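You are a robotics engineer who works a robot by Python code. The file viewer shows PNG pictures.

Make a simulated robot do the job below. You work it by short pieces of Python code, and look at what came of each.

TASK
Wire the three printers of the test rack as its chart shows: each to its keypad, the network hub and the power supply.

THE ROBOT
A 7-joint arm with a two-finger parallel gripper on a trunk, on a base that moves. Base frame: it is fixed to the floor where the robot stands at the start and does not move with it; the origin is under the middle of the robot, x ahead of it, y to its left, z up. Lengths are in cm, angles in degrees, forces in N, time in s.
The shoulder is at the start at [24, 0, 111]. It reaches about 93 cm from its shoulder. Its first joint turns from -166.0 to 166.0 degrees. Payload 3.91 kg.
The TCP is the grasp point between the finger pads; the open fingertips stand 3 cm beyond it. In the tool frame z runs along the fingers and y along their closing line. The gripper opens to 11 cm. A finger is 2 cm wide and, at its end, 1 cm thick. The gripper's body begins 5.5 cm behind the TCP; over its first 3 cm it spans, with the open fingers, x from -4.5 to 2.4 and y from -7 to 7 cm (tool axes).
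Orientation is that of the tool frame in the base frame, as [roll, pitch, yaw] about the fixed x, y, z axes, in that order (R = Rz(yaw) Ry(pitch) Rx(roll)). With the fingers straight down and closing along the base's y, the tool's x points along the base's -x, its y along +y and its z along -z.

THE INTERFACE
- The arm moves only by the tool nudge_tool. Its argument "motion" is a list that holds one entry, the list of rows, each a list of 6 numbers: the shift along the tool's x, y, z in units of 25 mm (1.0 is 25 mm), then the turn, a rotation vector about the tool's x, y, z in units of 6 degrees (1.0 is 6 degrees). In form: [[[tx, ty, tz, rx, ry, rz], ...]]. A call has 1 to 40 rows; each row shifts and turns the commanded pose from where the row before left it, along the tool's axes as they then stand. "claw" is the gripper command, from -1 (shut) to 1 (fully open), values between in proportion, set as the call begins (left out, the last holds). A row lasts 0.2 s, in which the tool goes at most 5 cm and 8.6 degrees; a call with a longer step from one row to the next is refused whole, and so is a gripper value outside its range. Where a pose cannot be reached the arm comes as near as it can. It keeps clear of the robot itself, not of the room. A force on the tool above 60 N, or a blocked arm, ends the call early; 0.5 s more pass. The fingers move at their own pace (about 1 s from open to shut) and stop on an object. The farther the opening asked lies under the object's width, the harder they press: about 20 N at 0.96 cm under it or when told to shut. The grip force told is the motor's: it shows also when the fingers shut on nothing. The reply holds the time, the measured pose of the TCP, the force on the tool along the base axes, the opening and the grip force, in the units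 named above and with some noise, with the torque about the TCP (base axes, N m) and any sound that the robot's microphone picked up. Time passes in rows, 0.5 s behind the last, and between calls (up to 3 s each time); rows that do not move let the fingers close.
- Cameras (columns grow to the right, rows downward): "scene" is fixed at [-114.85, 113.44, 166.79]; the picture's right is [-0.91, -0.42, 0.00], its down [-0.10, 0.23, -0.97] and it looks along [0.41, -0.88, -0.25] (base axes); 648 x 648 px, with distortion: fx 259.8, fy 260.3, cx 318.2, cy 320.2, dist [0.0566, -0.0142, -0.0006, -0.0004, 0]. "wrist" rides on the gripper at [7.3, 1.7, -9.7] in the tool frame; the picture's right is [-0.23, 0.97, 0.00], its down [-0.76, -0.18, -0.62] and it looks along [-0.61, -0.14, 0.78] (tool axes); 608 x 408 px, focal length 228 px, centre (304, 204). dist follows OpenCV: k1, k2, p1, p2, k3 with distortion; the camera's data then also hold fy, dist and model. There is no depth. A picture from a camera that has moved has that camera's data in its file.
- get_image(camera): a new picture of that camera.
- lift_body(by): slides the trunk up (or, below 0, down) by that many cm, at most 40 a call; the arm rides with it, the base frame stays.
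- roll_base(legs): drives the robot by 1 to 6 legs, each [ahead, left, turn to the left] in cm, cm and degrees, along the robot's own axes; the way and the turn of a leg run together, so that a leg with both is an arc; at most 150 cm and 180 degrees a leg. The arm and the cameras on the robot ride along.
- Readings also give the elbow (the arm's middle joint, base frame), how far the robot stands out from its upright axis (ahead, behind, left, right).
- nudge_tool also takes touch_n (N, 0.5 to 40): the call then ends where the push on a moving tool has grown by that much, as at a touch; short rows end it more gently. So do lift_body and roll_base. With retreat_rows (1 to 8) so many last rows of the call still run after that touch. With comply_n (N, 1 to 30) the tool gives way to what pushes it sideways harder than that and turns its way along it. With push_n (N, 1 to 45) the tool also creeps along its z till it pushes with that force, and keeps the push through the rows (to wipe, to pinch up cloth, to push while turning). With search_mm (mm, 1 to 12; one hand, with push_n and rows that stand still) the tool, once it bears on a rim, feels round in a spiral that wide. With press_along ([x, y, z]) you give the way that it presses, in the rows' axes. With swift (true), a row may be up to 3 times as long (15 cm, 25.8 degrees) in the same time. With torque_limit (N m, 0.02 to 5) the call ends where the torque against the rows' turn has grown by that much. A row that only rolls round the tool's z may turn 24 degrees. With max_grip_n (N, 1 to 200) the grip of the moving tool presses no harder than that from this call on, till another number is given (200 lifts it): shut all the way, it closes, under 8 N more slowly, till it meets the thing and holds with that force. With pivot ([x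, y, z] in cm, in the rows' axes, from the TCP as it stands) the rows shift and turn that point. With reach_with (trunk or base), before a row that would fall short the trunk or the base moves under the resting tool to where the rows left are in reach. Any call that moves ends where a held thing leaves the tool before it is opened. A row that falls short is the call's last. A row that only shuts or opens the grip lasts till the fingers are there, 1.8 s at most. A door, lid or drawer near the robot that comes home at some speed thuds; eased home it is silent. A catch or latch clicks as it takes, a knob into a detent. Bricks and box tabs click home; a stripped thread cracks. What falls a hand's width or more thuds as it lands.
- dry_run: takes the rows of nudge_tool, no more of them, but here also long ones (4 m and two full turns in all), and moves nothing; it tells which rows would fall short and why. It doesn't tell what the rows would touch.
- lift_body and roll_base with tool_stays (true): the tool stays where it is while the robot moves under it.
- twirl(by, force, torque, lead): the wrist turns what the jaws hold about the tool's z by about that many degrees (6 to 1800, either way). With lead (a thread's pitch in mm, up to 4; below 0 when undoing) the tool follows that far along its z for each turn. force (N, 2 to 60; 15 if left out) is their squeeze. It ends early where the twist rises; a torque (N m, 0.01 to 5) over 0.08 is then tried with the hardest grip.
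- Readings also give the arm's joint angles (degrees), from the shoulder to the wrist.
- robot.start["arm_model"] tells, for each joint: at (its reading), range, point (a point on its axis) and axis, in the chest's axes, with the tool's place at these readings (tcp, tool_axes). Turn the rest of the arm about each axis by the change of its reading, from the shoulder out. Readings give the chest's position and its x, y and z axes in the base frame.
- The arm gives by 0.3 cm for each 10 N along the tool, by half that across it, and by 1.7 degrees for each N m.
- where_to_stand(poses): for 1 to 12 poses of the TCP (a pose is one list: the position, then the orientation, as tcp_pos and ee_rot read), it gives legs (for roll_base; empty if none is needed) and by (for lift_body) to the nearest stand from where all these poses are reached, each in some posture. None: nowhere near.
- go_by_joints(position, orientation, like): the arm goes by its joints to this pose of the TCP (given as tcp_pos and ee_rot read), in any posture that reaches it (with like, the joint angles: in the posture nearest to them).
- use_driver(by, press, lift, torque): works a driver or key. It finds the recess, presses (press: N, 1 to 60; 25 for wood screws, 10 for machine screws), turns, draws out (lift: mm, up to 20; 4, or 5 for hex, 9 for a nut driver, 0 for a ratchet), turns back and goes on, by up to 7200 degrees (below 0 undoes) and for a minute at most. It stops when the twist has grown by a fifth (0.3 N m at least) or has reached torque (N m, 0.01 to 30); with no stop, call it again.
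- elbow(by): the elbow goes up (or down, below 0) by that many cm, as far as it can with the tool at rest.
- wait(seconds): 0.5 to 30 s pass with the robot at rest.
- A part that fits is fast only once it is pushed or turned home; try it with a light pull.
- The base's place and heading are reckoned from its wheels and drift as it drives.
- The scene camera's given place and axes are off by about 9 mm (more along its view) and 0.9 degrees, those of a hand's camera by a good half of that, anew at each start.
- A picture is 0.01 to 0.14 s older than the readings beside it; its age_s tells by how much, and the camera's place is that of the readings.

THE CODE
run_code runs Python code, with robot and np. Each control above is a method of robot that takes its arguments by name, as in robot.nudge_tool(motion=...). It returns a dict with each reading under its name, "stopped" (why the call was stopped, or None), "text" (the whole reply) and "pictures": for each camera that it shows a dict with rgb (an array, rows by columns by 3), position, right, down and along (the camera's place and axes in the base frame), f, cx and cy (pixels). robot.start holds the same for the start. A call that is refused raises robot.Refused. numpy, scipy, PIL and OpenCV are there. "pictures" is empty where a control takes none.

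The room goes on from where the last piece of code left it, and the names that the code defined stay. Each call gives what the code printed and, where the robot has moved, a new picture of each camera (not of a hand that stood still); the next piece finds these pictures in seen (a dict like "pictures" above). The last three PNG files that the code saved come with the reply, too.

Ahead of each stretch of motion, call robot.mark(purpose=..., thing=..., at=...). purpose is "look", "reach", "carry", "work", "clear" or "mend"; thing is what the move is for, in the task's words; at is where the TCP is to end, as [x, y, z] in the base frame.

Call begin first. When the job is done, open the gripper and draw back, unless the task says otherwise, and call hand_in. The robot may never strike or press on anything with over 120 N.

Request:
begin()

```text
The code runs in /workdir/runs/start0.
time_s: 0.0
tcp_pos: [64.95, -14.81, 105.13]
ee_rot: [-180.0, 0.0, 180.0]
ft_force: [-0.5, 1.0, 0.0]
ft_torque: [0.01, -0.02, -0.05]
grip_width: 11.01
grasp_force: 0.1
joint angles: [-38.0, 101.6, 75.2, 112.3, 73.5, 98.9, 103.0]
elbow: [53.27, 18.82, 118.87]
trunk travel left (down, up): [-62.5, 5.7]
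robot x, y, heading: [0.24, -0.32, 0.2]
stands out: [69.5, 34.0, 34.0, 34.0]
chest position: [13.92, 0.05, 111.03]
chest axes: [[1.0, 0.0, 0.0], [0.0, 1.0, 0.0], [0.0, 0.0, 1.0]]
at 0 s; pictures: scene, wrist
```

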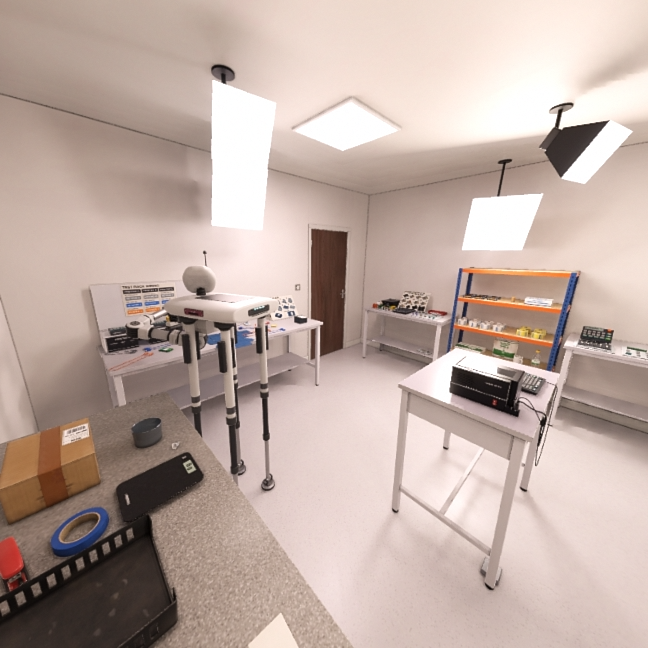

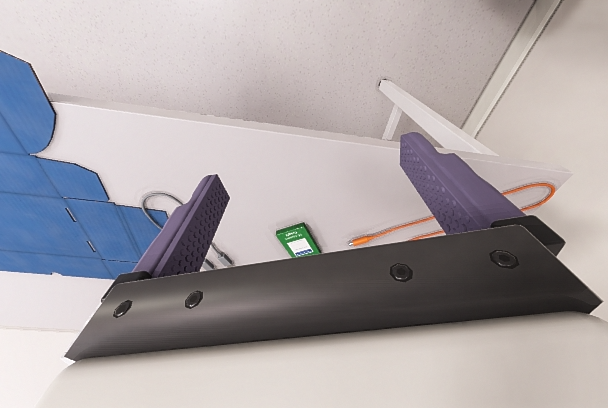

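```python
import numpy as np, cv2, json
from PIL import Image
s=robot.start
for k,v in s.items():
    if k!='pictures': print(k, v)
for c,p in s['pictures'].items():
    print(c,{k:v for k,v in p.items() if k!='rgb'})
im=s['pictures']['scene']['rgb']
Image.fromarray(im[260:420,80:340]).resize((1560,960),Image.LANCZOS).save('a.png')
Image.fromarray(s['pictures']['wrist']['rgb']).resize((1216,816),Image.LANCZOS).save('b.png')
```

```text
stopped None
text time_s: 0.0
tcp_pos: [64.95, -14.81, 105.13]
ee_rot: [-180.0, 0.0, 180.0]
ft_force: [-0.5, 1.0, 0.0]
ft_torque: [0.01, -0.02, -0.05]
grip_width: 11.01
grasp_force: 0.1
joint angles: [-38.0, 101.6, 75.2, 112.3, 73.5, 98.9, 103.0]
elbow: [53.27, 18.82, 118.87]
trunk travel left (down, up): [-62.5, 5.7]
robot x, y, heading: [0.24, -0.32, 0.2]
stands out: [69.5, 34.0, 34.0, 34.0]
chest position: [13.92, 0.05, 111.03]
chest axes: [[1.0, 0.0, 0.0], [0.0, 1.0, 0.0], [0.0, 0.0, 1.0]]
time_s 0.0
tcp_pos [64.95, -14.81, 105.13]
ee_rot [-180.0, 0.0, 180.0]
ft_force [-0.5, 1.0, 0.0]
ft_torque [0.01, -0.02, -0.05]
grip_width 11.01
grasp_force 0.1
joint angles [-38.0, 101.6, 75.2, 112.3, 73.5, 98.9, 103.0]
elbow [53.27, 18.82, 118.87]
trunk travel left (down, up) [-62.5, 5.7]
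robot x, y, heading [0.24, -0.32, 0.2]
stands out [69.5, 34.0, 34.0, 34.0]
chest position [13.92, 0.05, 111.03]
chest axes [[1.0, 0.0, 0.0], [0.0, 1.0, 0.0], [0.0, 0.0, 1.0]]
arm_model {'at': [-38.04, 101.55, 75.23, 112.29, 73.52, 98.9, 102.98], 'range': [[-164.0, 164.0], [-66.0, 124.0], [-147.0, 147.0], [2.0, 147.0], [-164.0, 164.0], [-115.0, 115.0], [-172.0, 172.0]], 'point': [[10.0, 0.0, 10.0], [10.0, 0.0, 0.0], [18.33, 6.52, 2.16], [39.74, 18.94, 8.09], [45.55, 8.75, 10.87], [50.97, -14.82, 14.66], [50.97, -14.82, 7.66]], 'axis': [[0.0, 0.0, -1.0], [0.6162, -0.7876, 0.0], [0.7716, 0.6037, 0.2003], [0.3096, -0.0815, -0.9474], [0.2213, -0.9628, 0.1551], [0.9746, 0.224, -0.0002], [-0.0001, -0.0005, -1.0]], 'slides': [False, False, False, False, False, False, False], 'tcp': [50.97, -14.83, -5.84], 'tool_axes': [[-1.0, 0.0006, 0.0001], [0.0006, 1.0, -0.0005], [-0.0001, -0.0005, -1.0]]}
scene {'position': array([-114.85,  113.44,  166.79]), 'right': array([-0.9064, -0.4223,  0.    ]), 'down': array([-0.1049,  0.2252, -0.9686]), 'along': array([ 0.4091, -0.878 , -0.2485]), 'f': 259.8, 'cx': 318.2, 'cy': 320.2, 'fy': 260.3, 'dist': array([ 0.0566, -0.0142, -0.0006, -0.0004,  0.    ]), 'model': 'radial', 'age_s': 0.12}
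wrist {'position': array([ 57.68, -13.16, 114.9 ]), 'right': array([ 0.2294,  0.9733, -0.0026]), 'down': array([ 0.7617, -0.1778,  0.623 ]), 'along': array([ 0.6059, -0.145 , -0.7822]), 'f': 228.4, 'cx': 304.0, 'cy': 204.0, 'age_s': 0.095}
at 0 s; pictures: a.png, b.png
```

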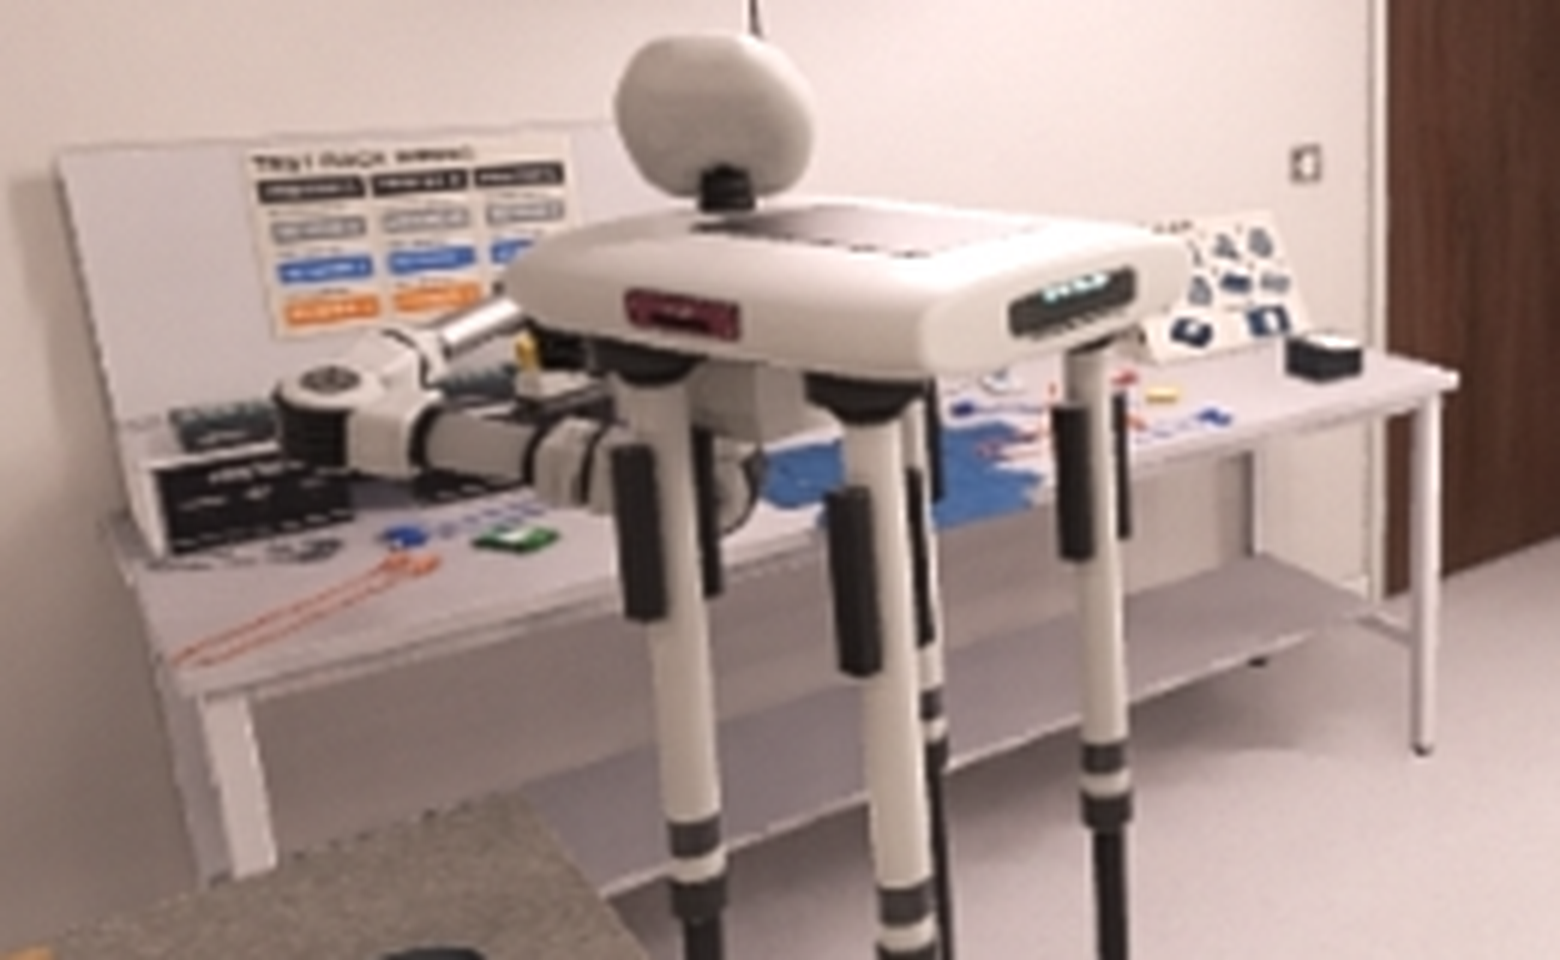

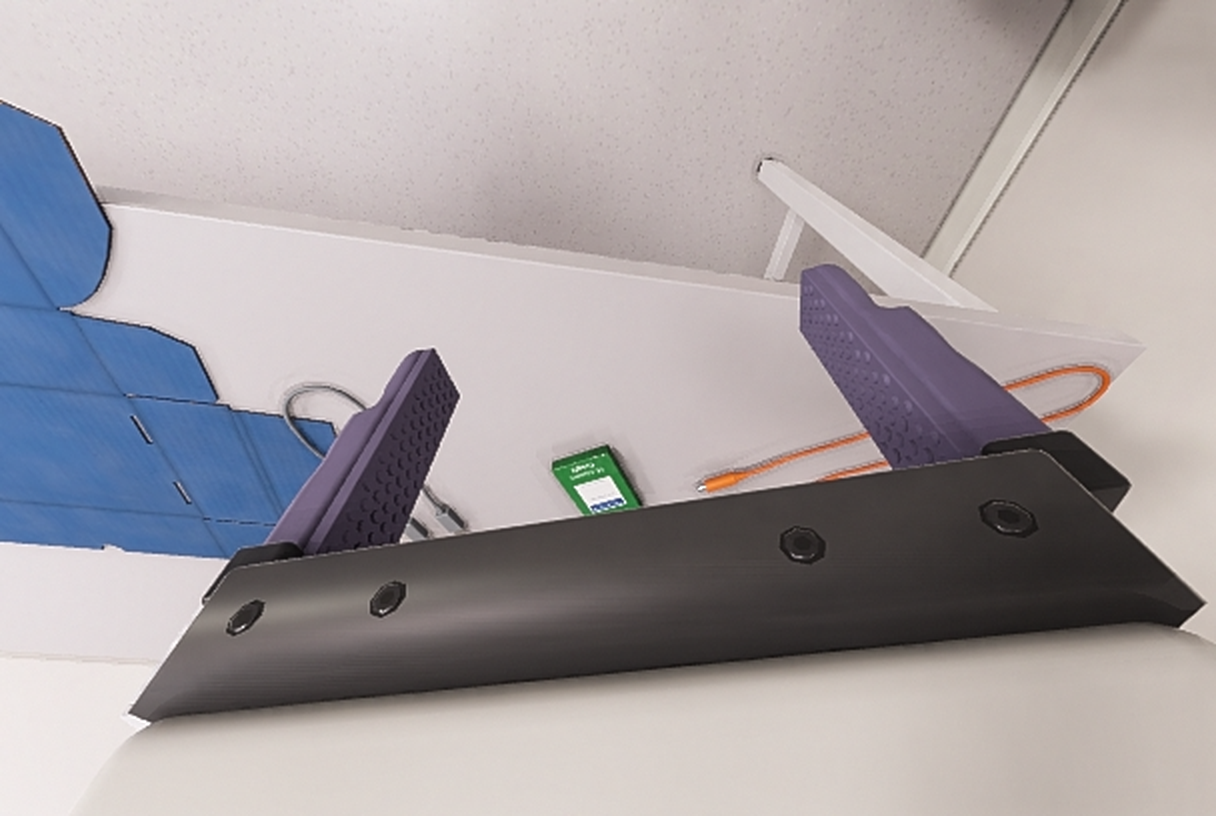

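```python
from scipy.spatial.transform import Rotation as Rot
def ray(p,u,v):
    f=p['f']; fy=p.get('fy',f)
    if 'dist' in p and p.get('dist') is not None:
        K=np.array([[f,0,p['cx']],[0,fy,p['cy']],[0,0,1]])
        x,y=cv2.undistortPoints(np.array([[[u,v]]],float),K,np.array(p['dist'],float))[0,0]
    else:
        x=(u-p['cx'])/f; y=(v-p['cy'])/fy
    d=np.array(p['right'])*x+np.array(p['down'])*y+np.array(p['along'])
    return np.array(p['position'],float), d/np.linalg.norm(d)
def onz(p,u,v,z):
    o,d=ray(p,u,v); return o+d*(z-o[2])/d[2]
def proj(p,X):
    X=np.atleast_2d(np.array(X,float))-np.array(p['position'])
    c=np.stack([X@np.array(p['right']),X@np.array(p['down']),X@np.array(p['along'])],1)
    f=p['f']; fy=p.get('fy',f)
    if p.get('dist') is not None:
        K=np.array([[f,0,p['cx']],[0,fy,p['cy']],[0,0,1]])
        return cv2.projectPoints(c,np.zeros(3),np.zeros(3),K,np.array(p['dist'],float))[0][:,0].squeeze()
    return np.stack([p['cx']+f*c[:,0]/c[:,2],p['cy']+fy*c[:,1]/c[:,2]],1).squeeze()
def tri(obs):
    A=np.zeros((3,3));b=np.zeros(3);R=[]
    for p,u,v in obs:
        o,d=ray(p,u,v);M=np.eye(3)-np.outer(d,d);A+=M;b+=M@o;R.append((o,M))
    X=np.linalg.solve(A,b)
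    return X,[round(float(np.linalg.norm(M@(X-o))),2) for o,M in R]
S0=s['pictures']['scene'];W0=s['pictures']['wrist']
np.set_printoptions(precision=2,suppress=True)
print('far leg foot',onz(S0,80+1420/6,260+752/6,0))
print('wrist leg foot',onz(W0,383,83,0))
print('corner',tri([(S0,80+180/6,260+685/6),(W0,572,172)]))
print('green',tri([(S0,80+515/6,260+537/6),(W0,300,245)]))
print('orange bend',tri([(S0,80+175/6,260+662/6),(W0,555,188)]))
for z in (70,75,80):
    print(z,[onz(S0,80+a/6,260+b/6,z) for a,b in [(180,685),(1458,375),(100,525),(165,555),(355,520)]])
    print(z,[onz(W0,a,b,z) for a,b in [(572,172),(55,102),(300,245)]])
```

```text
far leg foot [  17.27 -165.38    0.  ]
wrist leg foot [86.76 16.34  0.  ]
corner (array([83.81, 21.48, 85.73]), [0.37, 0.37])
green (array([ 87.01, -20.68,  88.52]), [0.23, 0.23])
orange bend (array([86.33, 19.95, 86.83]), [1.1, 1.1])
70 [array([123.46,   3.38,  70.  ]), array([  32.53, -219.34,   70.  ]), array([204.71, -27.75,  70.  ]), array([178.97, -23.9 ,  70.  ]), array([168.16, -46.86,  70.  ])]
70 [array([97.22, 39.43, 70.  ]), array([ 58.34, -60.99,  70.  ]), array([107.15, -26.15,  70.  ])]
75 [array([111.15,   9.07,  75.  ]), array([  24.92, -202.15,   75.  ]), array([188.2 , -20.45,  75.  ]), array([163.79, -16.81,  75.  ]), array([153.54, -38.58,  75.  ])]
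75 [array([92.82, 33.57, 75.  ]), array([ 58.27, -55.67,  75.  ]), array([101.65, -24.71,  75.  ])]
80 [array([98.84, 14.75, 80.  ]), array([  17.31, -184.96,   80.  ]), array([171.7 , -13.16,  80.  ]), array([148.61,  -9.71,  80.  ]), array([138.92, -30.3 ,  80.  ])]
80 [array([88.41, 27.72, 80.  ]), array([ 58.2 , -50.34,  80.  ]), array([ 96.14, -23.26,  80.  ])]
at 0 s; pictures: none, as the robot has not moved
```

```python
def grab(cam,n=1):
    ps=[]
    for i in range(n):
        r=robot.get_image(camera=cam); ps.append(r['pictures'][cam])
    p=dict(ps[-1]); p['rgb']=np.clip(np.mean([q['rgb'].astype(float) for q in ps],0)+.5,0,255).astype(np.uint8)
    return p
S1=grab('scene',6)
def crop(p,u0,v0,u1,v1,k,name,rot=False):
    im=Image.fromarray(p['rgb'][v0:v1,u0:u1]).resize((int((u1-u0)*k),int((v1-v0)*k)),Image.BICUBIC)
    if rot: im=im.rotate(180)
    im.save(name)
crop(S1,85,275,205,380,11,'a.png')
crop(S1,215,285,335,365,11,'b.png')
for z in (86,87,88):
    print(z,[onz(S0,80+a/6,260+b/6,z) for a,b in [(180,685),(1458,375),(100,525),(165,555),(355,520)]])
    print(z,[onz(W0,a,b,z) for a,b in [(572,172),(55,102),(300,245)]])
```

```text
86 [array([84.06, 21.57, 86.  ]), array([   8.17, -164.33,   86.  ]), array([151.89,  -4.41,  86.  ]), array([130.4,  -1.2,  86. ]), array([121.38, -20.36,  86.  ])]
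86 [array([83.13, 20.69, 86.  ]), array([ 58.11, -43.95,  86.  ]), array([ 89.52, -21.52,  86.  ])]
87 [array([81.6 , 22.71, 87.  ]), array([   6.65, -160.89,   87.  ]), array([148.58,  -2.95,  87.  ]), array([127.36,   0.22,  87.  ]), array([118.46, -18.7 ,  87.  ])]
87 [array([82.25, 19.52, 87.  ]), array([ 58.09, -42.88,  87.  ]), array([ 88.42, -21.23,  87.  ])]
88 [array([79.14, 23.85, 88.  ]), array([   5.12, -157.45,   88.  ]), array([145.28,  -1.49,  88.  ]), array([124.33,   1.64,  88.  ]), array([115.53, -17.05,  88.  ])]
88 [array([81.37, 18.35, 88.  ]), array([ 58.08, -41.82,  88.  ]), array([ 87.32, -20.94,  88.  ])]
at 0 s; pictures: a.png, b.png
```

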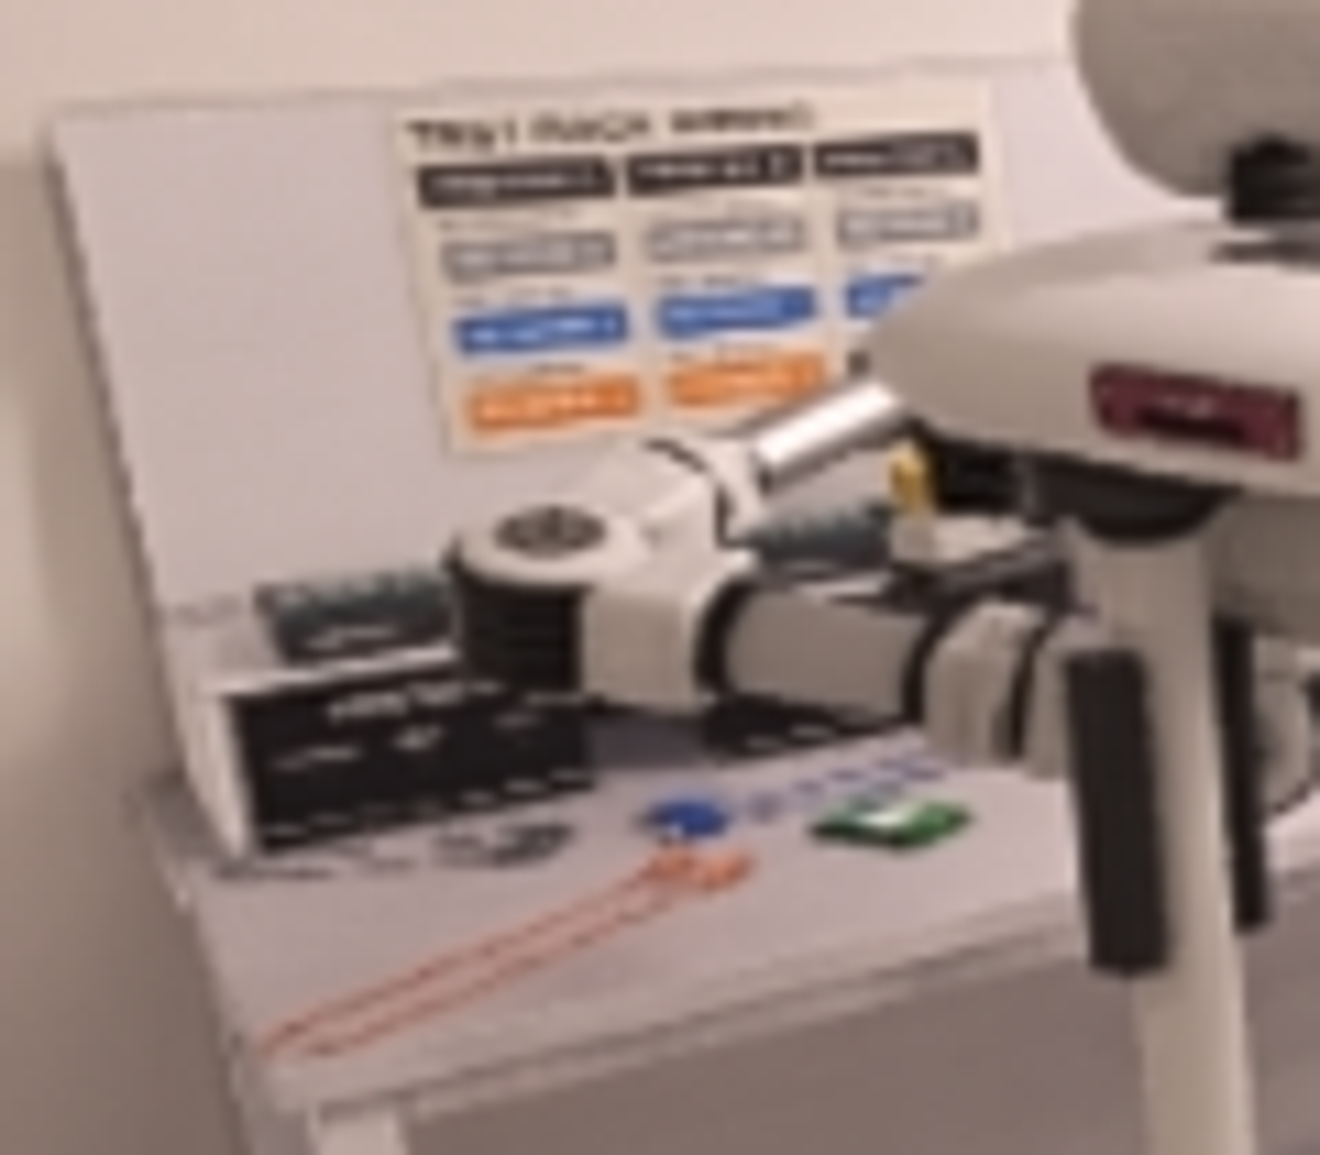

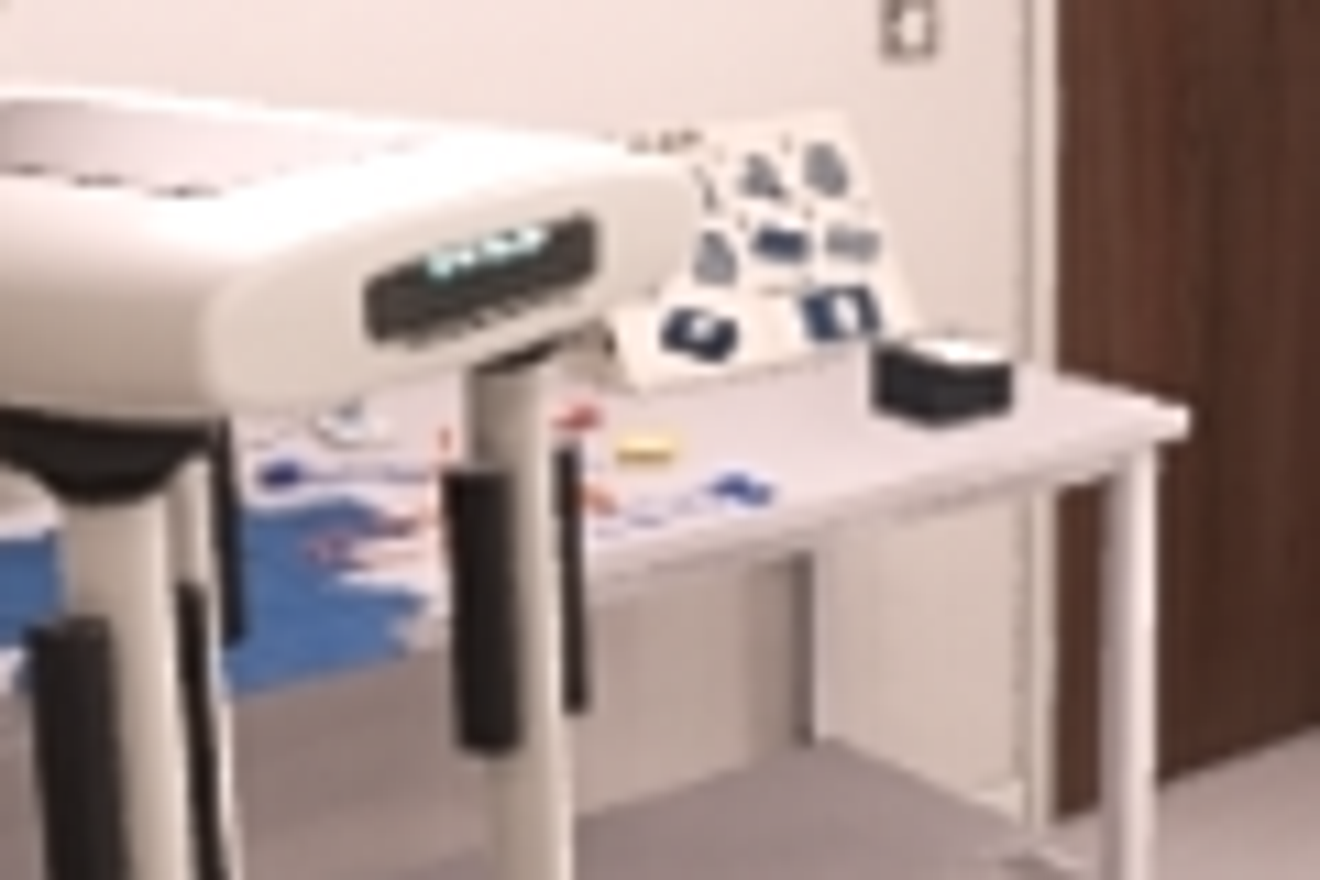

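```python
import time
ST={'r':robot.start}
def Rof(e): return Rot.from_euler('xyz',e,degrees=True).as_matrix()
def eul(R): return Rot.from_matrix(R).as_euler('xyz',degrees=True)
def pose(r=None):
    r=r or ST['r']; return np.array(r['tcp_pos'],float),Rof(r['ee_rot'])
def Rz(a): return Rot.from_euler('z',a,degrees=True).as_matrix()
def Ry(a): return Rot.from_euler('y',a,degrees=True).as_matrix()
def Rx(a): return Rot.from_euler('x',a,degrees=True).as_matrix()
RD=np.diag([-1.,1,-1])
def ori(yaw,tilt,flip=False):
    R=Rz(yaw)@Ry(-tilt)@RD
    return R@Rz(180) if flip else R
def to_rows(P,Rs):
    rows=[]
    for i in range(1,len(P)):
        t=Rs[i-1].T@(P[i]-P[i-1])/2.5
        w=Rot.from_matrix(Rs[i-1].T@Rs[i]).as_rotvec(degrees=True)/6
        rows.append([float(x) for x in np.r_[t,w]])
    return rows
def plan(wps,start=None,v=4.0,w=7.5,blend=True):
    """wps: list of (pos,R); smooth path with rounded corners and eased ends"""
    p0,R0=start or pose()
    K=[(np.array(p0,float),R0)]+[(np.array(p,float),R) for p,R in wps]
    dP=[];dR=[]
    for (a,Ra),(b,Rb) in zip(K[:-1],K[1:]):
        rv=Rot.from_matrix(Ra.T@Rb).as_rotvec(degrees=True)
        T=max(np.linalg.norm(b-a)/v,np.linalg.norm(rv)/w,0.05)
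        n=max(int(np.ceil(T*20)),1)
        for i in range(n):
            f=i/n; dP.append(a+(b-a)*f); dR.append(Ra@Rot.from_rotvec(rv*f,degrees=True).as_matrix())
    dP.append(K[-1][0]);dR.append(K[-1][1])
    dP=np.array(dP); Q=Rot.from_matrix(np.array(dR)).as_quat()
    for i in range(1,len(Q)):
        if Q[i]@Q[i-1]<0: Q[i]*=-1
    X=np.c_[dP,Q]; m=30 if blend else 1
    X=np.r_[np.repeat(X[:1],m-1,0),X,np.repeat(X[-1:],m-1,0)]
    X=np.stack([np.convolve(X[:,j],np.ones(m)/m,'valid') for j in range(7)],1)
    n=max(int(np.ceil((len(X)-1)/20)),1)
    idx=np.linspace(0,len(X)-1,n+1)
    Y=np.stack([np.interp(idx,np.arange(len(X)),X[:,j]) for j in range(7)],1)
    return to_rows(Y[:,:3],Rot.from_quat(Y[:,3:]).as_matrix())
def show(r):
    print('t',r['time_s'],'tcp',r['tcp_pos'],'rot',r['ee_rot'],'F',r['ft_force'],'T',r['ft_torque'],'w',r['grip_width'],'gf',r['grasp_force'],'stop',r['stopped'])
    known=('time_s','tcp_pos','ee_rot','ft_force','ft_torque','grip_width','grasp_force','trunk travel','robot x','stands out','chest ')
    for l in r['text'].split('\n'):
        if not l.startswith(known): print('   ',l)
def nudge(rows,**kw):
    r=None
    for i in range(0,len(rows),40):
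        r=robot.nudge_tool(motion=[rows[i:i+40]],**kw); ST['r']=r
        if r['stopped']: break
    show(r); return r
def dry(rows):
    r=robot.dry_run(motion=[rows]); print(r['text']); return r
rows=plan([((66,-12,116),ori(-15,55))])
print(len(rows)); dry(rows)
```

```text
10
every row is in reach
at 0 s; pictures: scene, wrist
```

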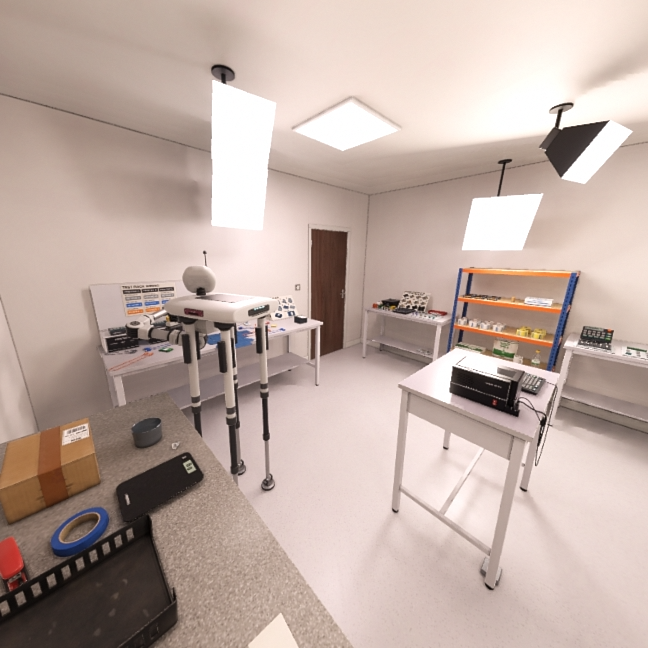

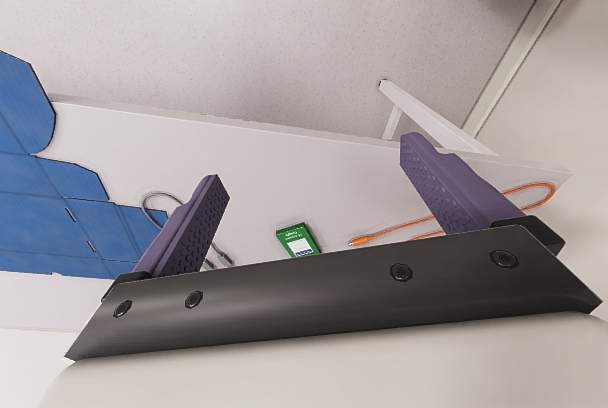

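```python
robot.mark(purpose='look',thing='test rack and its chart',at=[72,-14,117])
r=nudge(plan([((72,-14,117),ori(-17,50))]))
W1=grab('wrist',3)
crop(W1,0,0,608,330,2.6,'a.png',rot=True)
```

```text
t 2.2 tcp [72.04, -14.21, 116.98] rot [180.0, 49.9, 162.7] F [-0.3, 0.1, -0.1] T [0.02, -0.01, 0.03] w 11.01 gf 0.0 stop None
    joint angles: [-49.8, 104.0, 64.1, 125.2, 107.8, 78.9, 116.2]
    elbow: [48.66, 24.45, 121.46]
    joints allow a turn about the tool's z of: [60.0, -310.0]
at 2 s; pictures: scene, wrist, a.png
```

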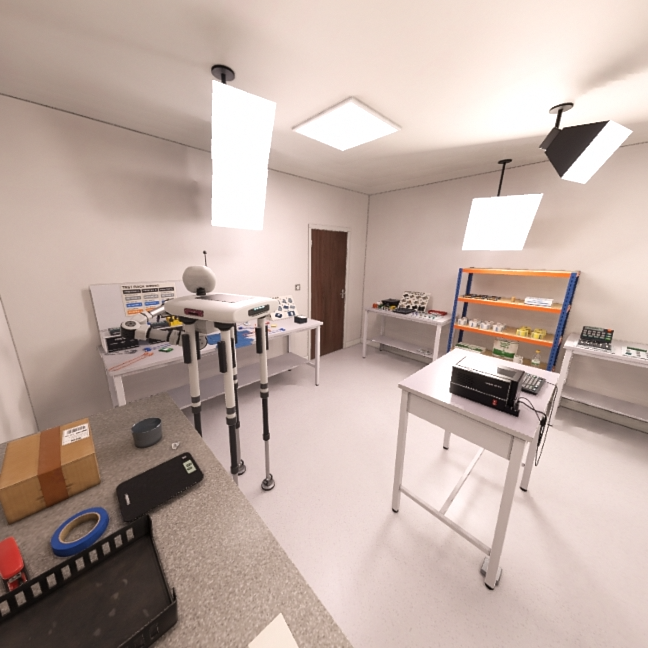

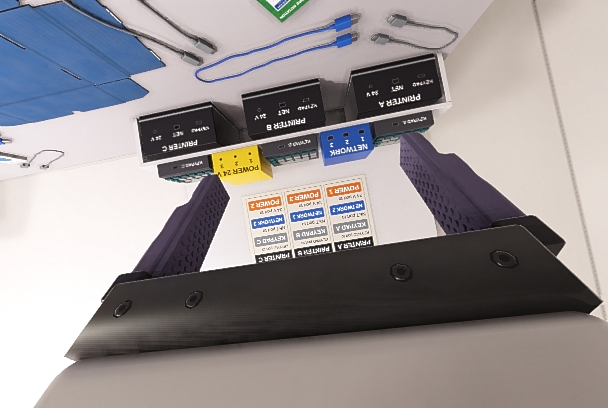

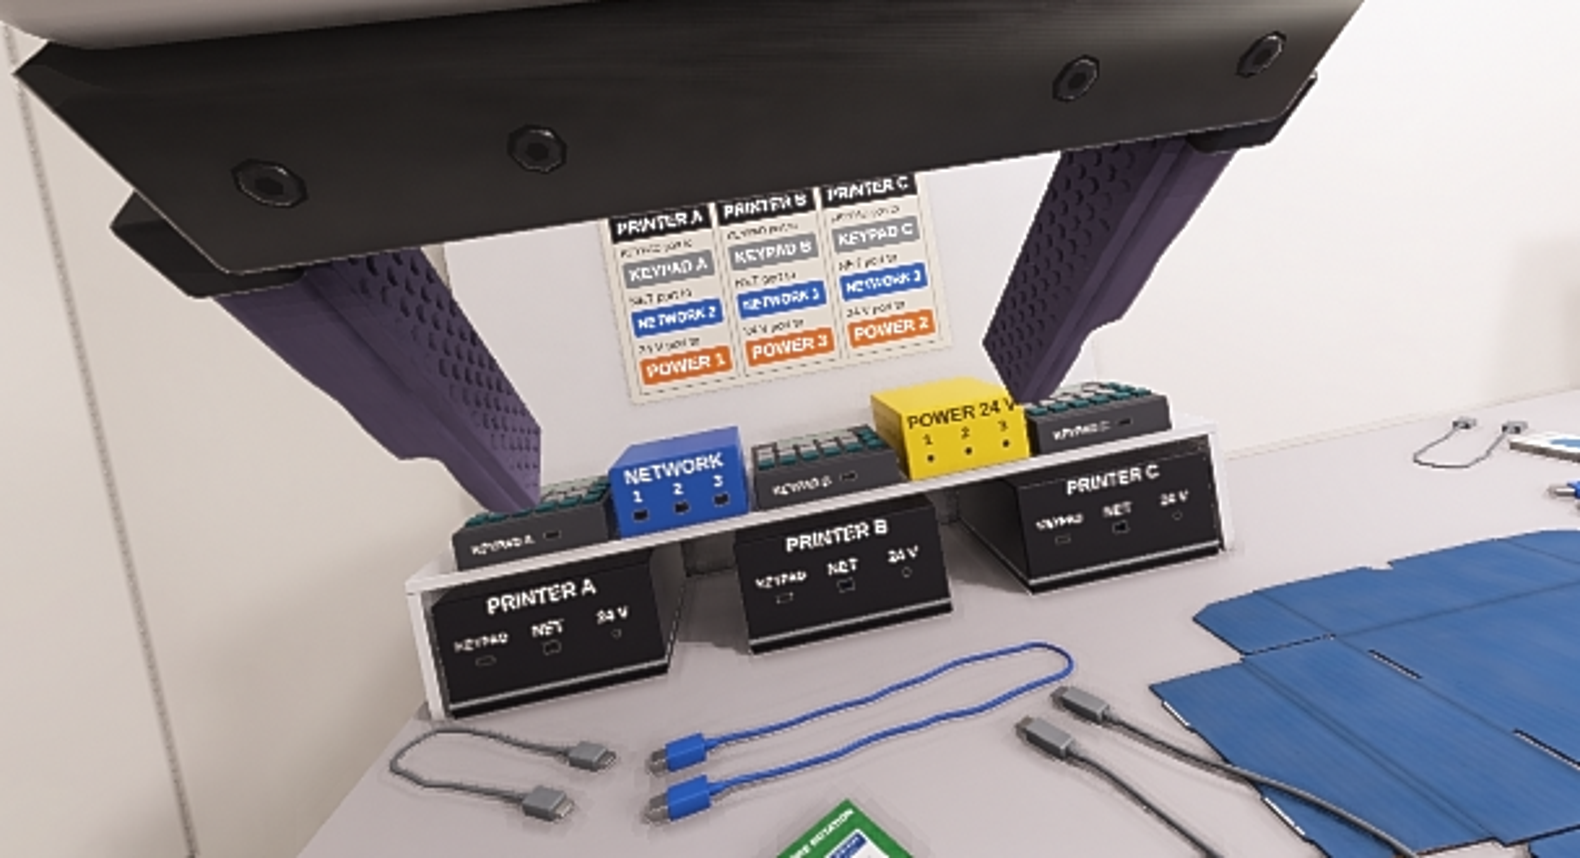

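```python
W1=grab('wrist',8)
crop(W1,235,170,390,270,9,'a.png',rot=True)
crop(W1,0,0,230,190,6,'b.png',rot=True)
crop(W1,290,0,470,170,8,'c.png',rot=True)
```

```text
at 2 s; pictures: a.png, b.png, c.png
```

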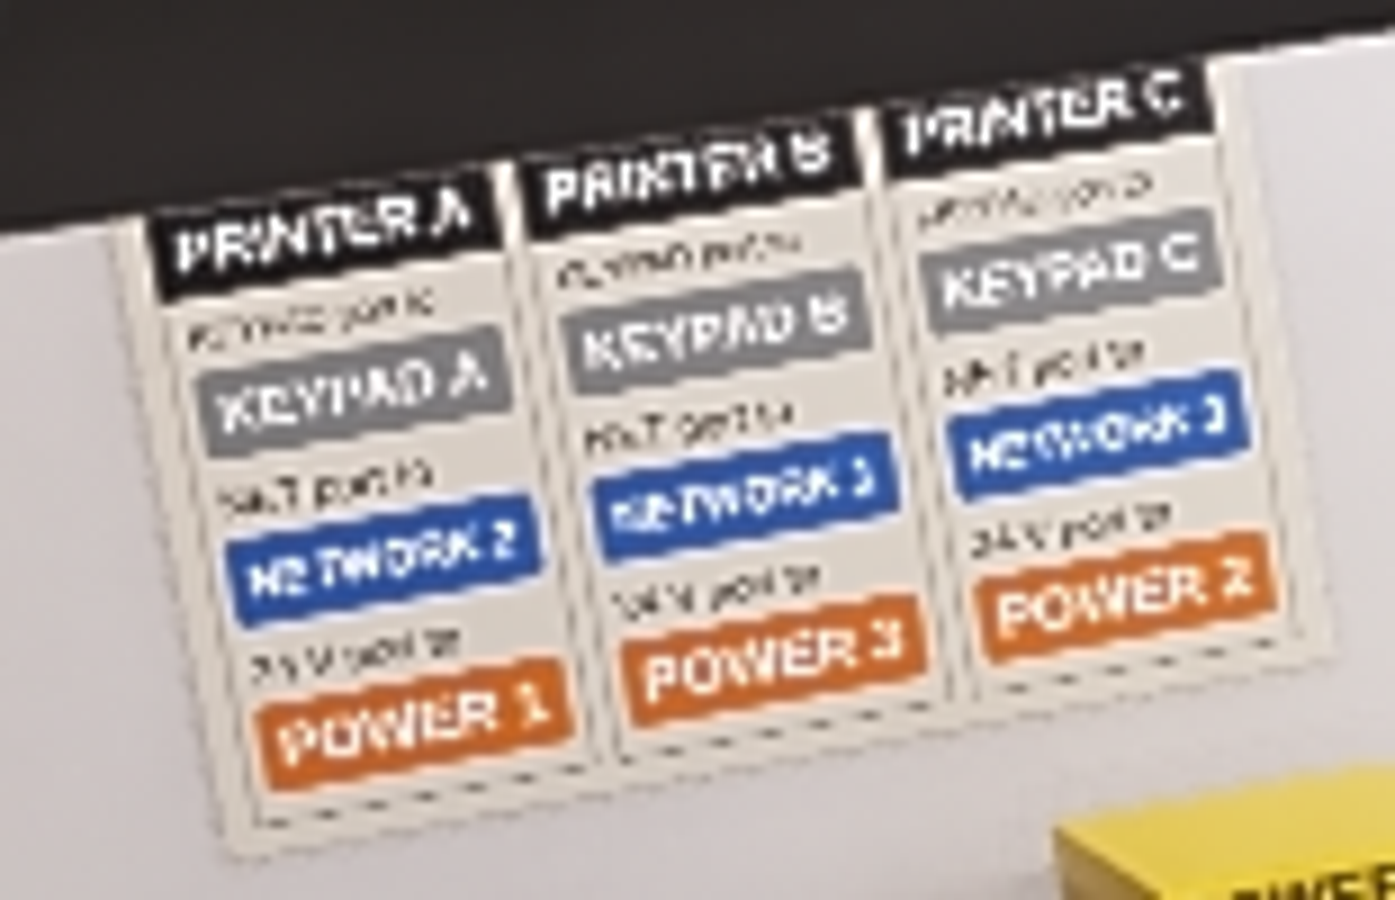

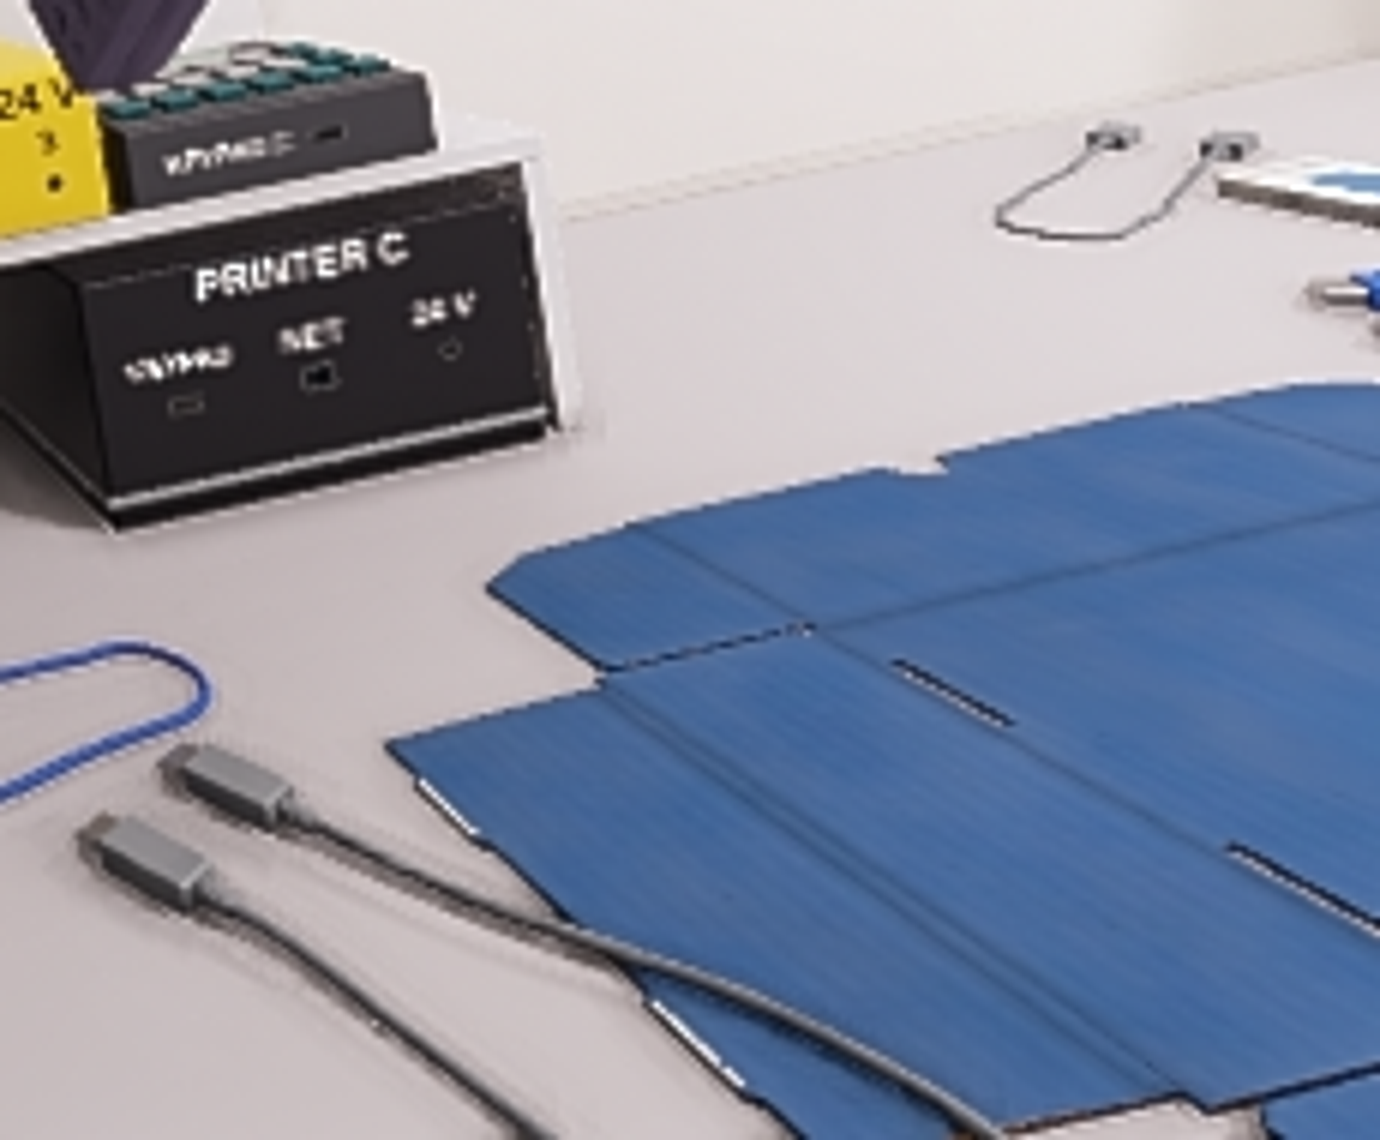

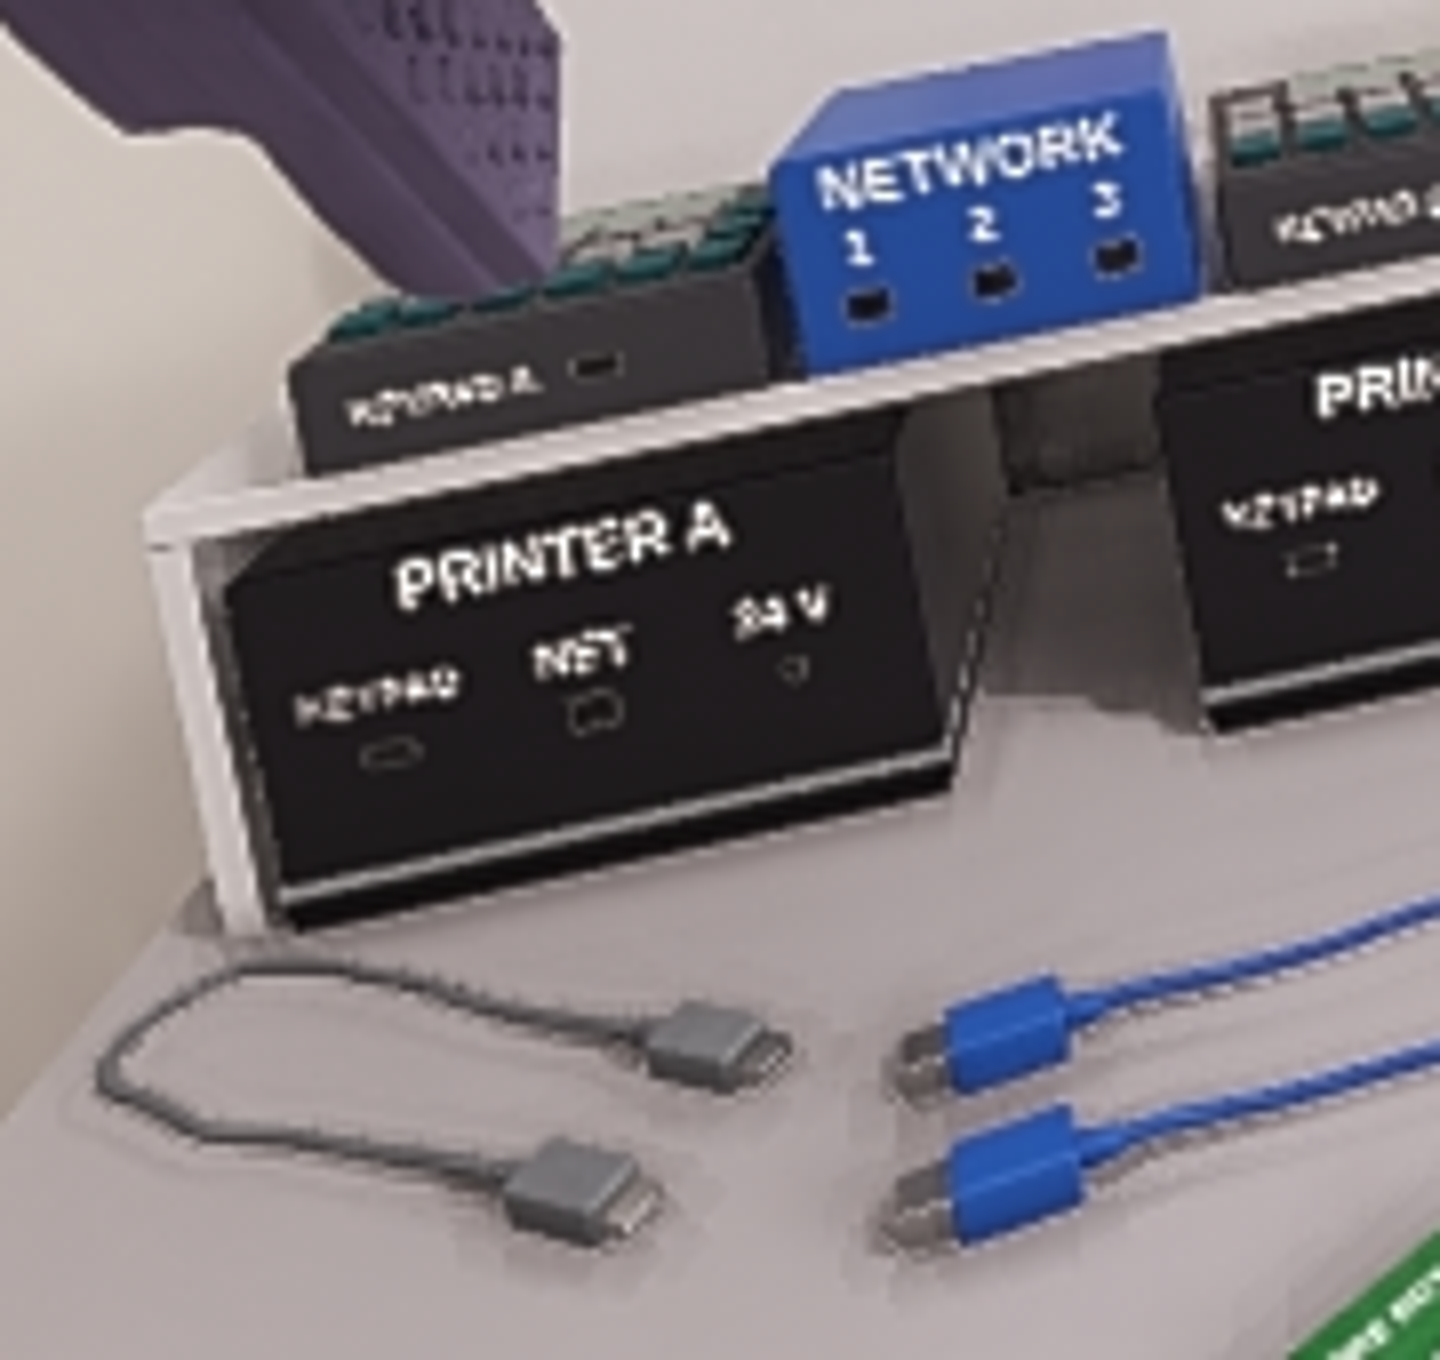

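```python
def c2p(x,y,u0,v0,u1,v1,k,rot=True):
    if rot: return (u1-x/k-.5, v1-y/k-.5)
    return (u0+x/k-.5,v0+y/k-.5)
A_bl=c2p(295,930,290,0,470,170,8); C_br=c2p(548,436,0,0,230,190,6)
for z in (85,86,87):
    a=onz(W1,*A_bl,z); c=onz(W1,*C_br,z); print(z,a,c,np.degrees(np.arctan2(a[1]-c[1],a[0]-c[0]))-90)
HEAD=-21.3; ZT=86.0
def B2W(a,l,z): return Rz(HEAD)@np.array([a,l,z],float)
def W2B(p): return Rz(HEAD).T@np.array(p,float)
def sample(p,X):
    sh=X.shape[:2]; Xf=X.reshape(-1,3)
    uv=proj(p,Xf).reshape(sh+(2,)).astype(np.float32)
    dep=((Xf-np.array(p['position']))@np.array(p['along'])).reshape(sh)
    uv[dep<=0.5]=-100
    return cv2.remap(p['rgb'],uv[...,0],uv[...,1],cv2.INTER_CUBIC)
def grid(im,xs,ys,k,step):
    # xs=(left,right) values, ys=(top,bottom)
    H,W=im.shape[:2]; o=im.copy()
    for x in np.arange(np.ceil(min(xs)/step)*step,max(xs),step):
        u=int(round(abs(x-xs[0])*k)); cv2.line(o,(u,0),(u,H),(0,200,0),1); cv2.putText(im,'%g'%round(x,2),(u+2,12),0,.42,(255,0,0),1); cv2.putText(o,'%g'%round(x,2),(u+2,12),0,.42,(255,0,0),1)
    for y in np.arange(np.ceil(min(ys)/step)*step,max(ys),step):
        v=int(round(abs(y-ys[0])*k)); cv2.line(o,(0,v),(W,v),(0,200,0),1); cv2.putText(im,'%g'%round(y,2),(2,v-2),0,.42,(255,0,0),1); cv2.putText(o,'%g'%round(y,2),(2,v-2),0,.42,(255,0,0),1)
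    return cv2.addWeighted(im,.7,o,.3,0)
def top(p,a0,a1,l0,l1,z,k,name=None,step=10):
    ls=l1-np.arange(int((l1-l0)*k))/k; as_=a1-np.arange(int((a1-a0)*k))/k
    L,A=np.meshgrid(ls,as_); X=np.stack([A,L,np.full_like(A,z)],-1)@Rz(HEAD).T
    im=sample(p,X)
    if step: im=grid(im,(l1,l0),(a1,a0),k,step)
    if name: Image.fromarray(im).save(name)
    return im
def front(p,a,l0,l1,z0,z1,k,name=None,step=5,gam=1):
    ls=l1-np.arange(int((l1-l0)*k))/k; zs=z1-np.arange(int((z1-z0)*k))/k
    L,Z=np.meshgrid(ls,zs); X=np.stack([np.full_like(L,a),L,Z],-1)@Rz(HEAD).T
    im=sample(p,X)
    if gam!=1: im=(255*(im/255.)**gam).astype(np.uint8)
    if step: im=grid(im,(l1,l0),(z1,z0),k,step)
    if name: Image.fromarray(im).save(name)
    return im
top(W0,60,150,-100,60,ZT+.5,9,'a.png');top(W1,60,150,-100,60,ZT+.5,9,'b.png');top(S1,60,150,-160,60,ZT+.5,7,'c.png');
```

```text
85 [125.71   1.24  85.  ] [ 97.62 -69.92  85.  ] -21.541542265969426
86 [123.73   0.92  86.  ] [ 96.5  -68.06  86.  ] -21.54154226596944
87 [121.75   0.61  87.  ] [ 95.38 -66.2   87.  ] -21.54154226596944
at 2 s; pictures: a.png, b.png, c.png
```

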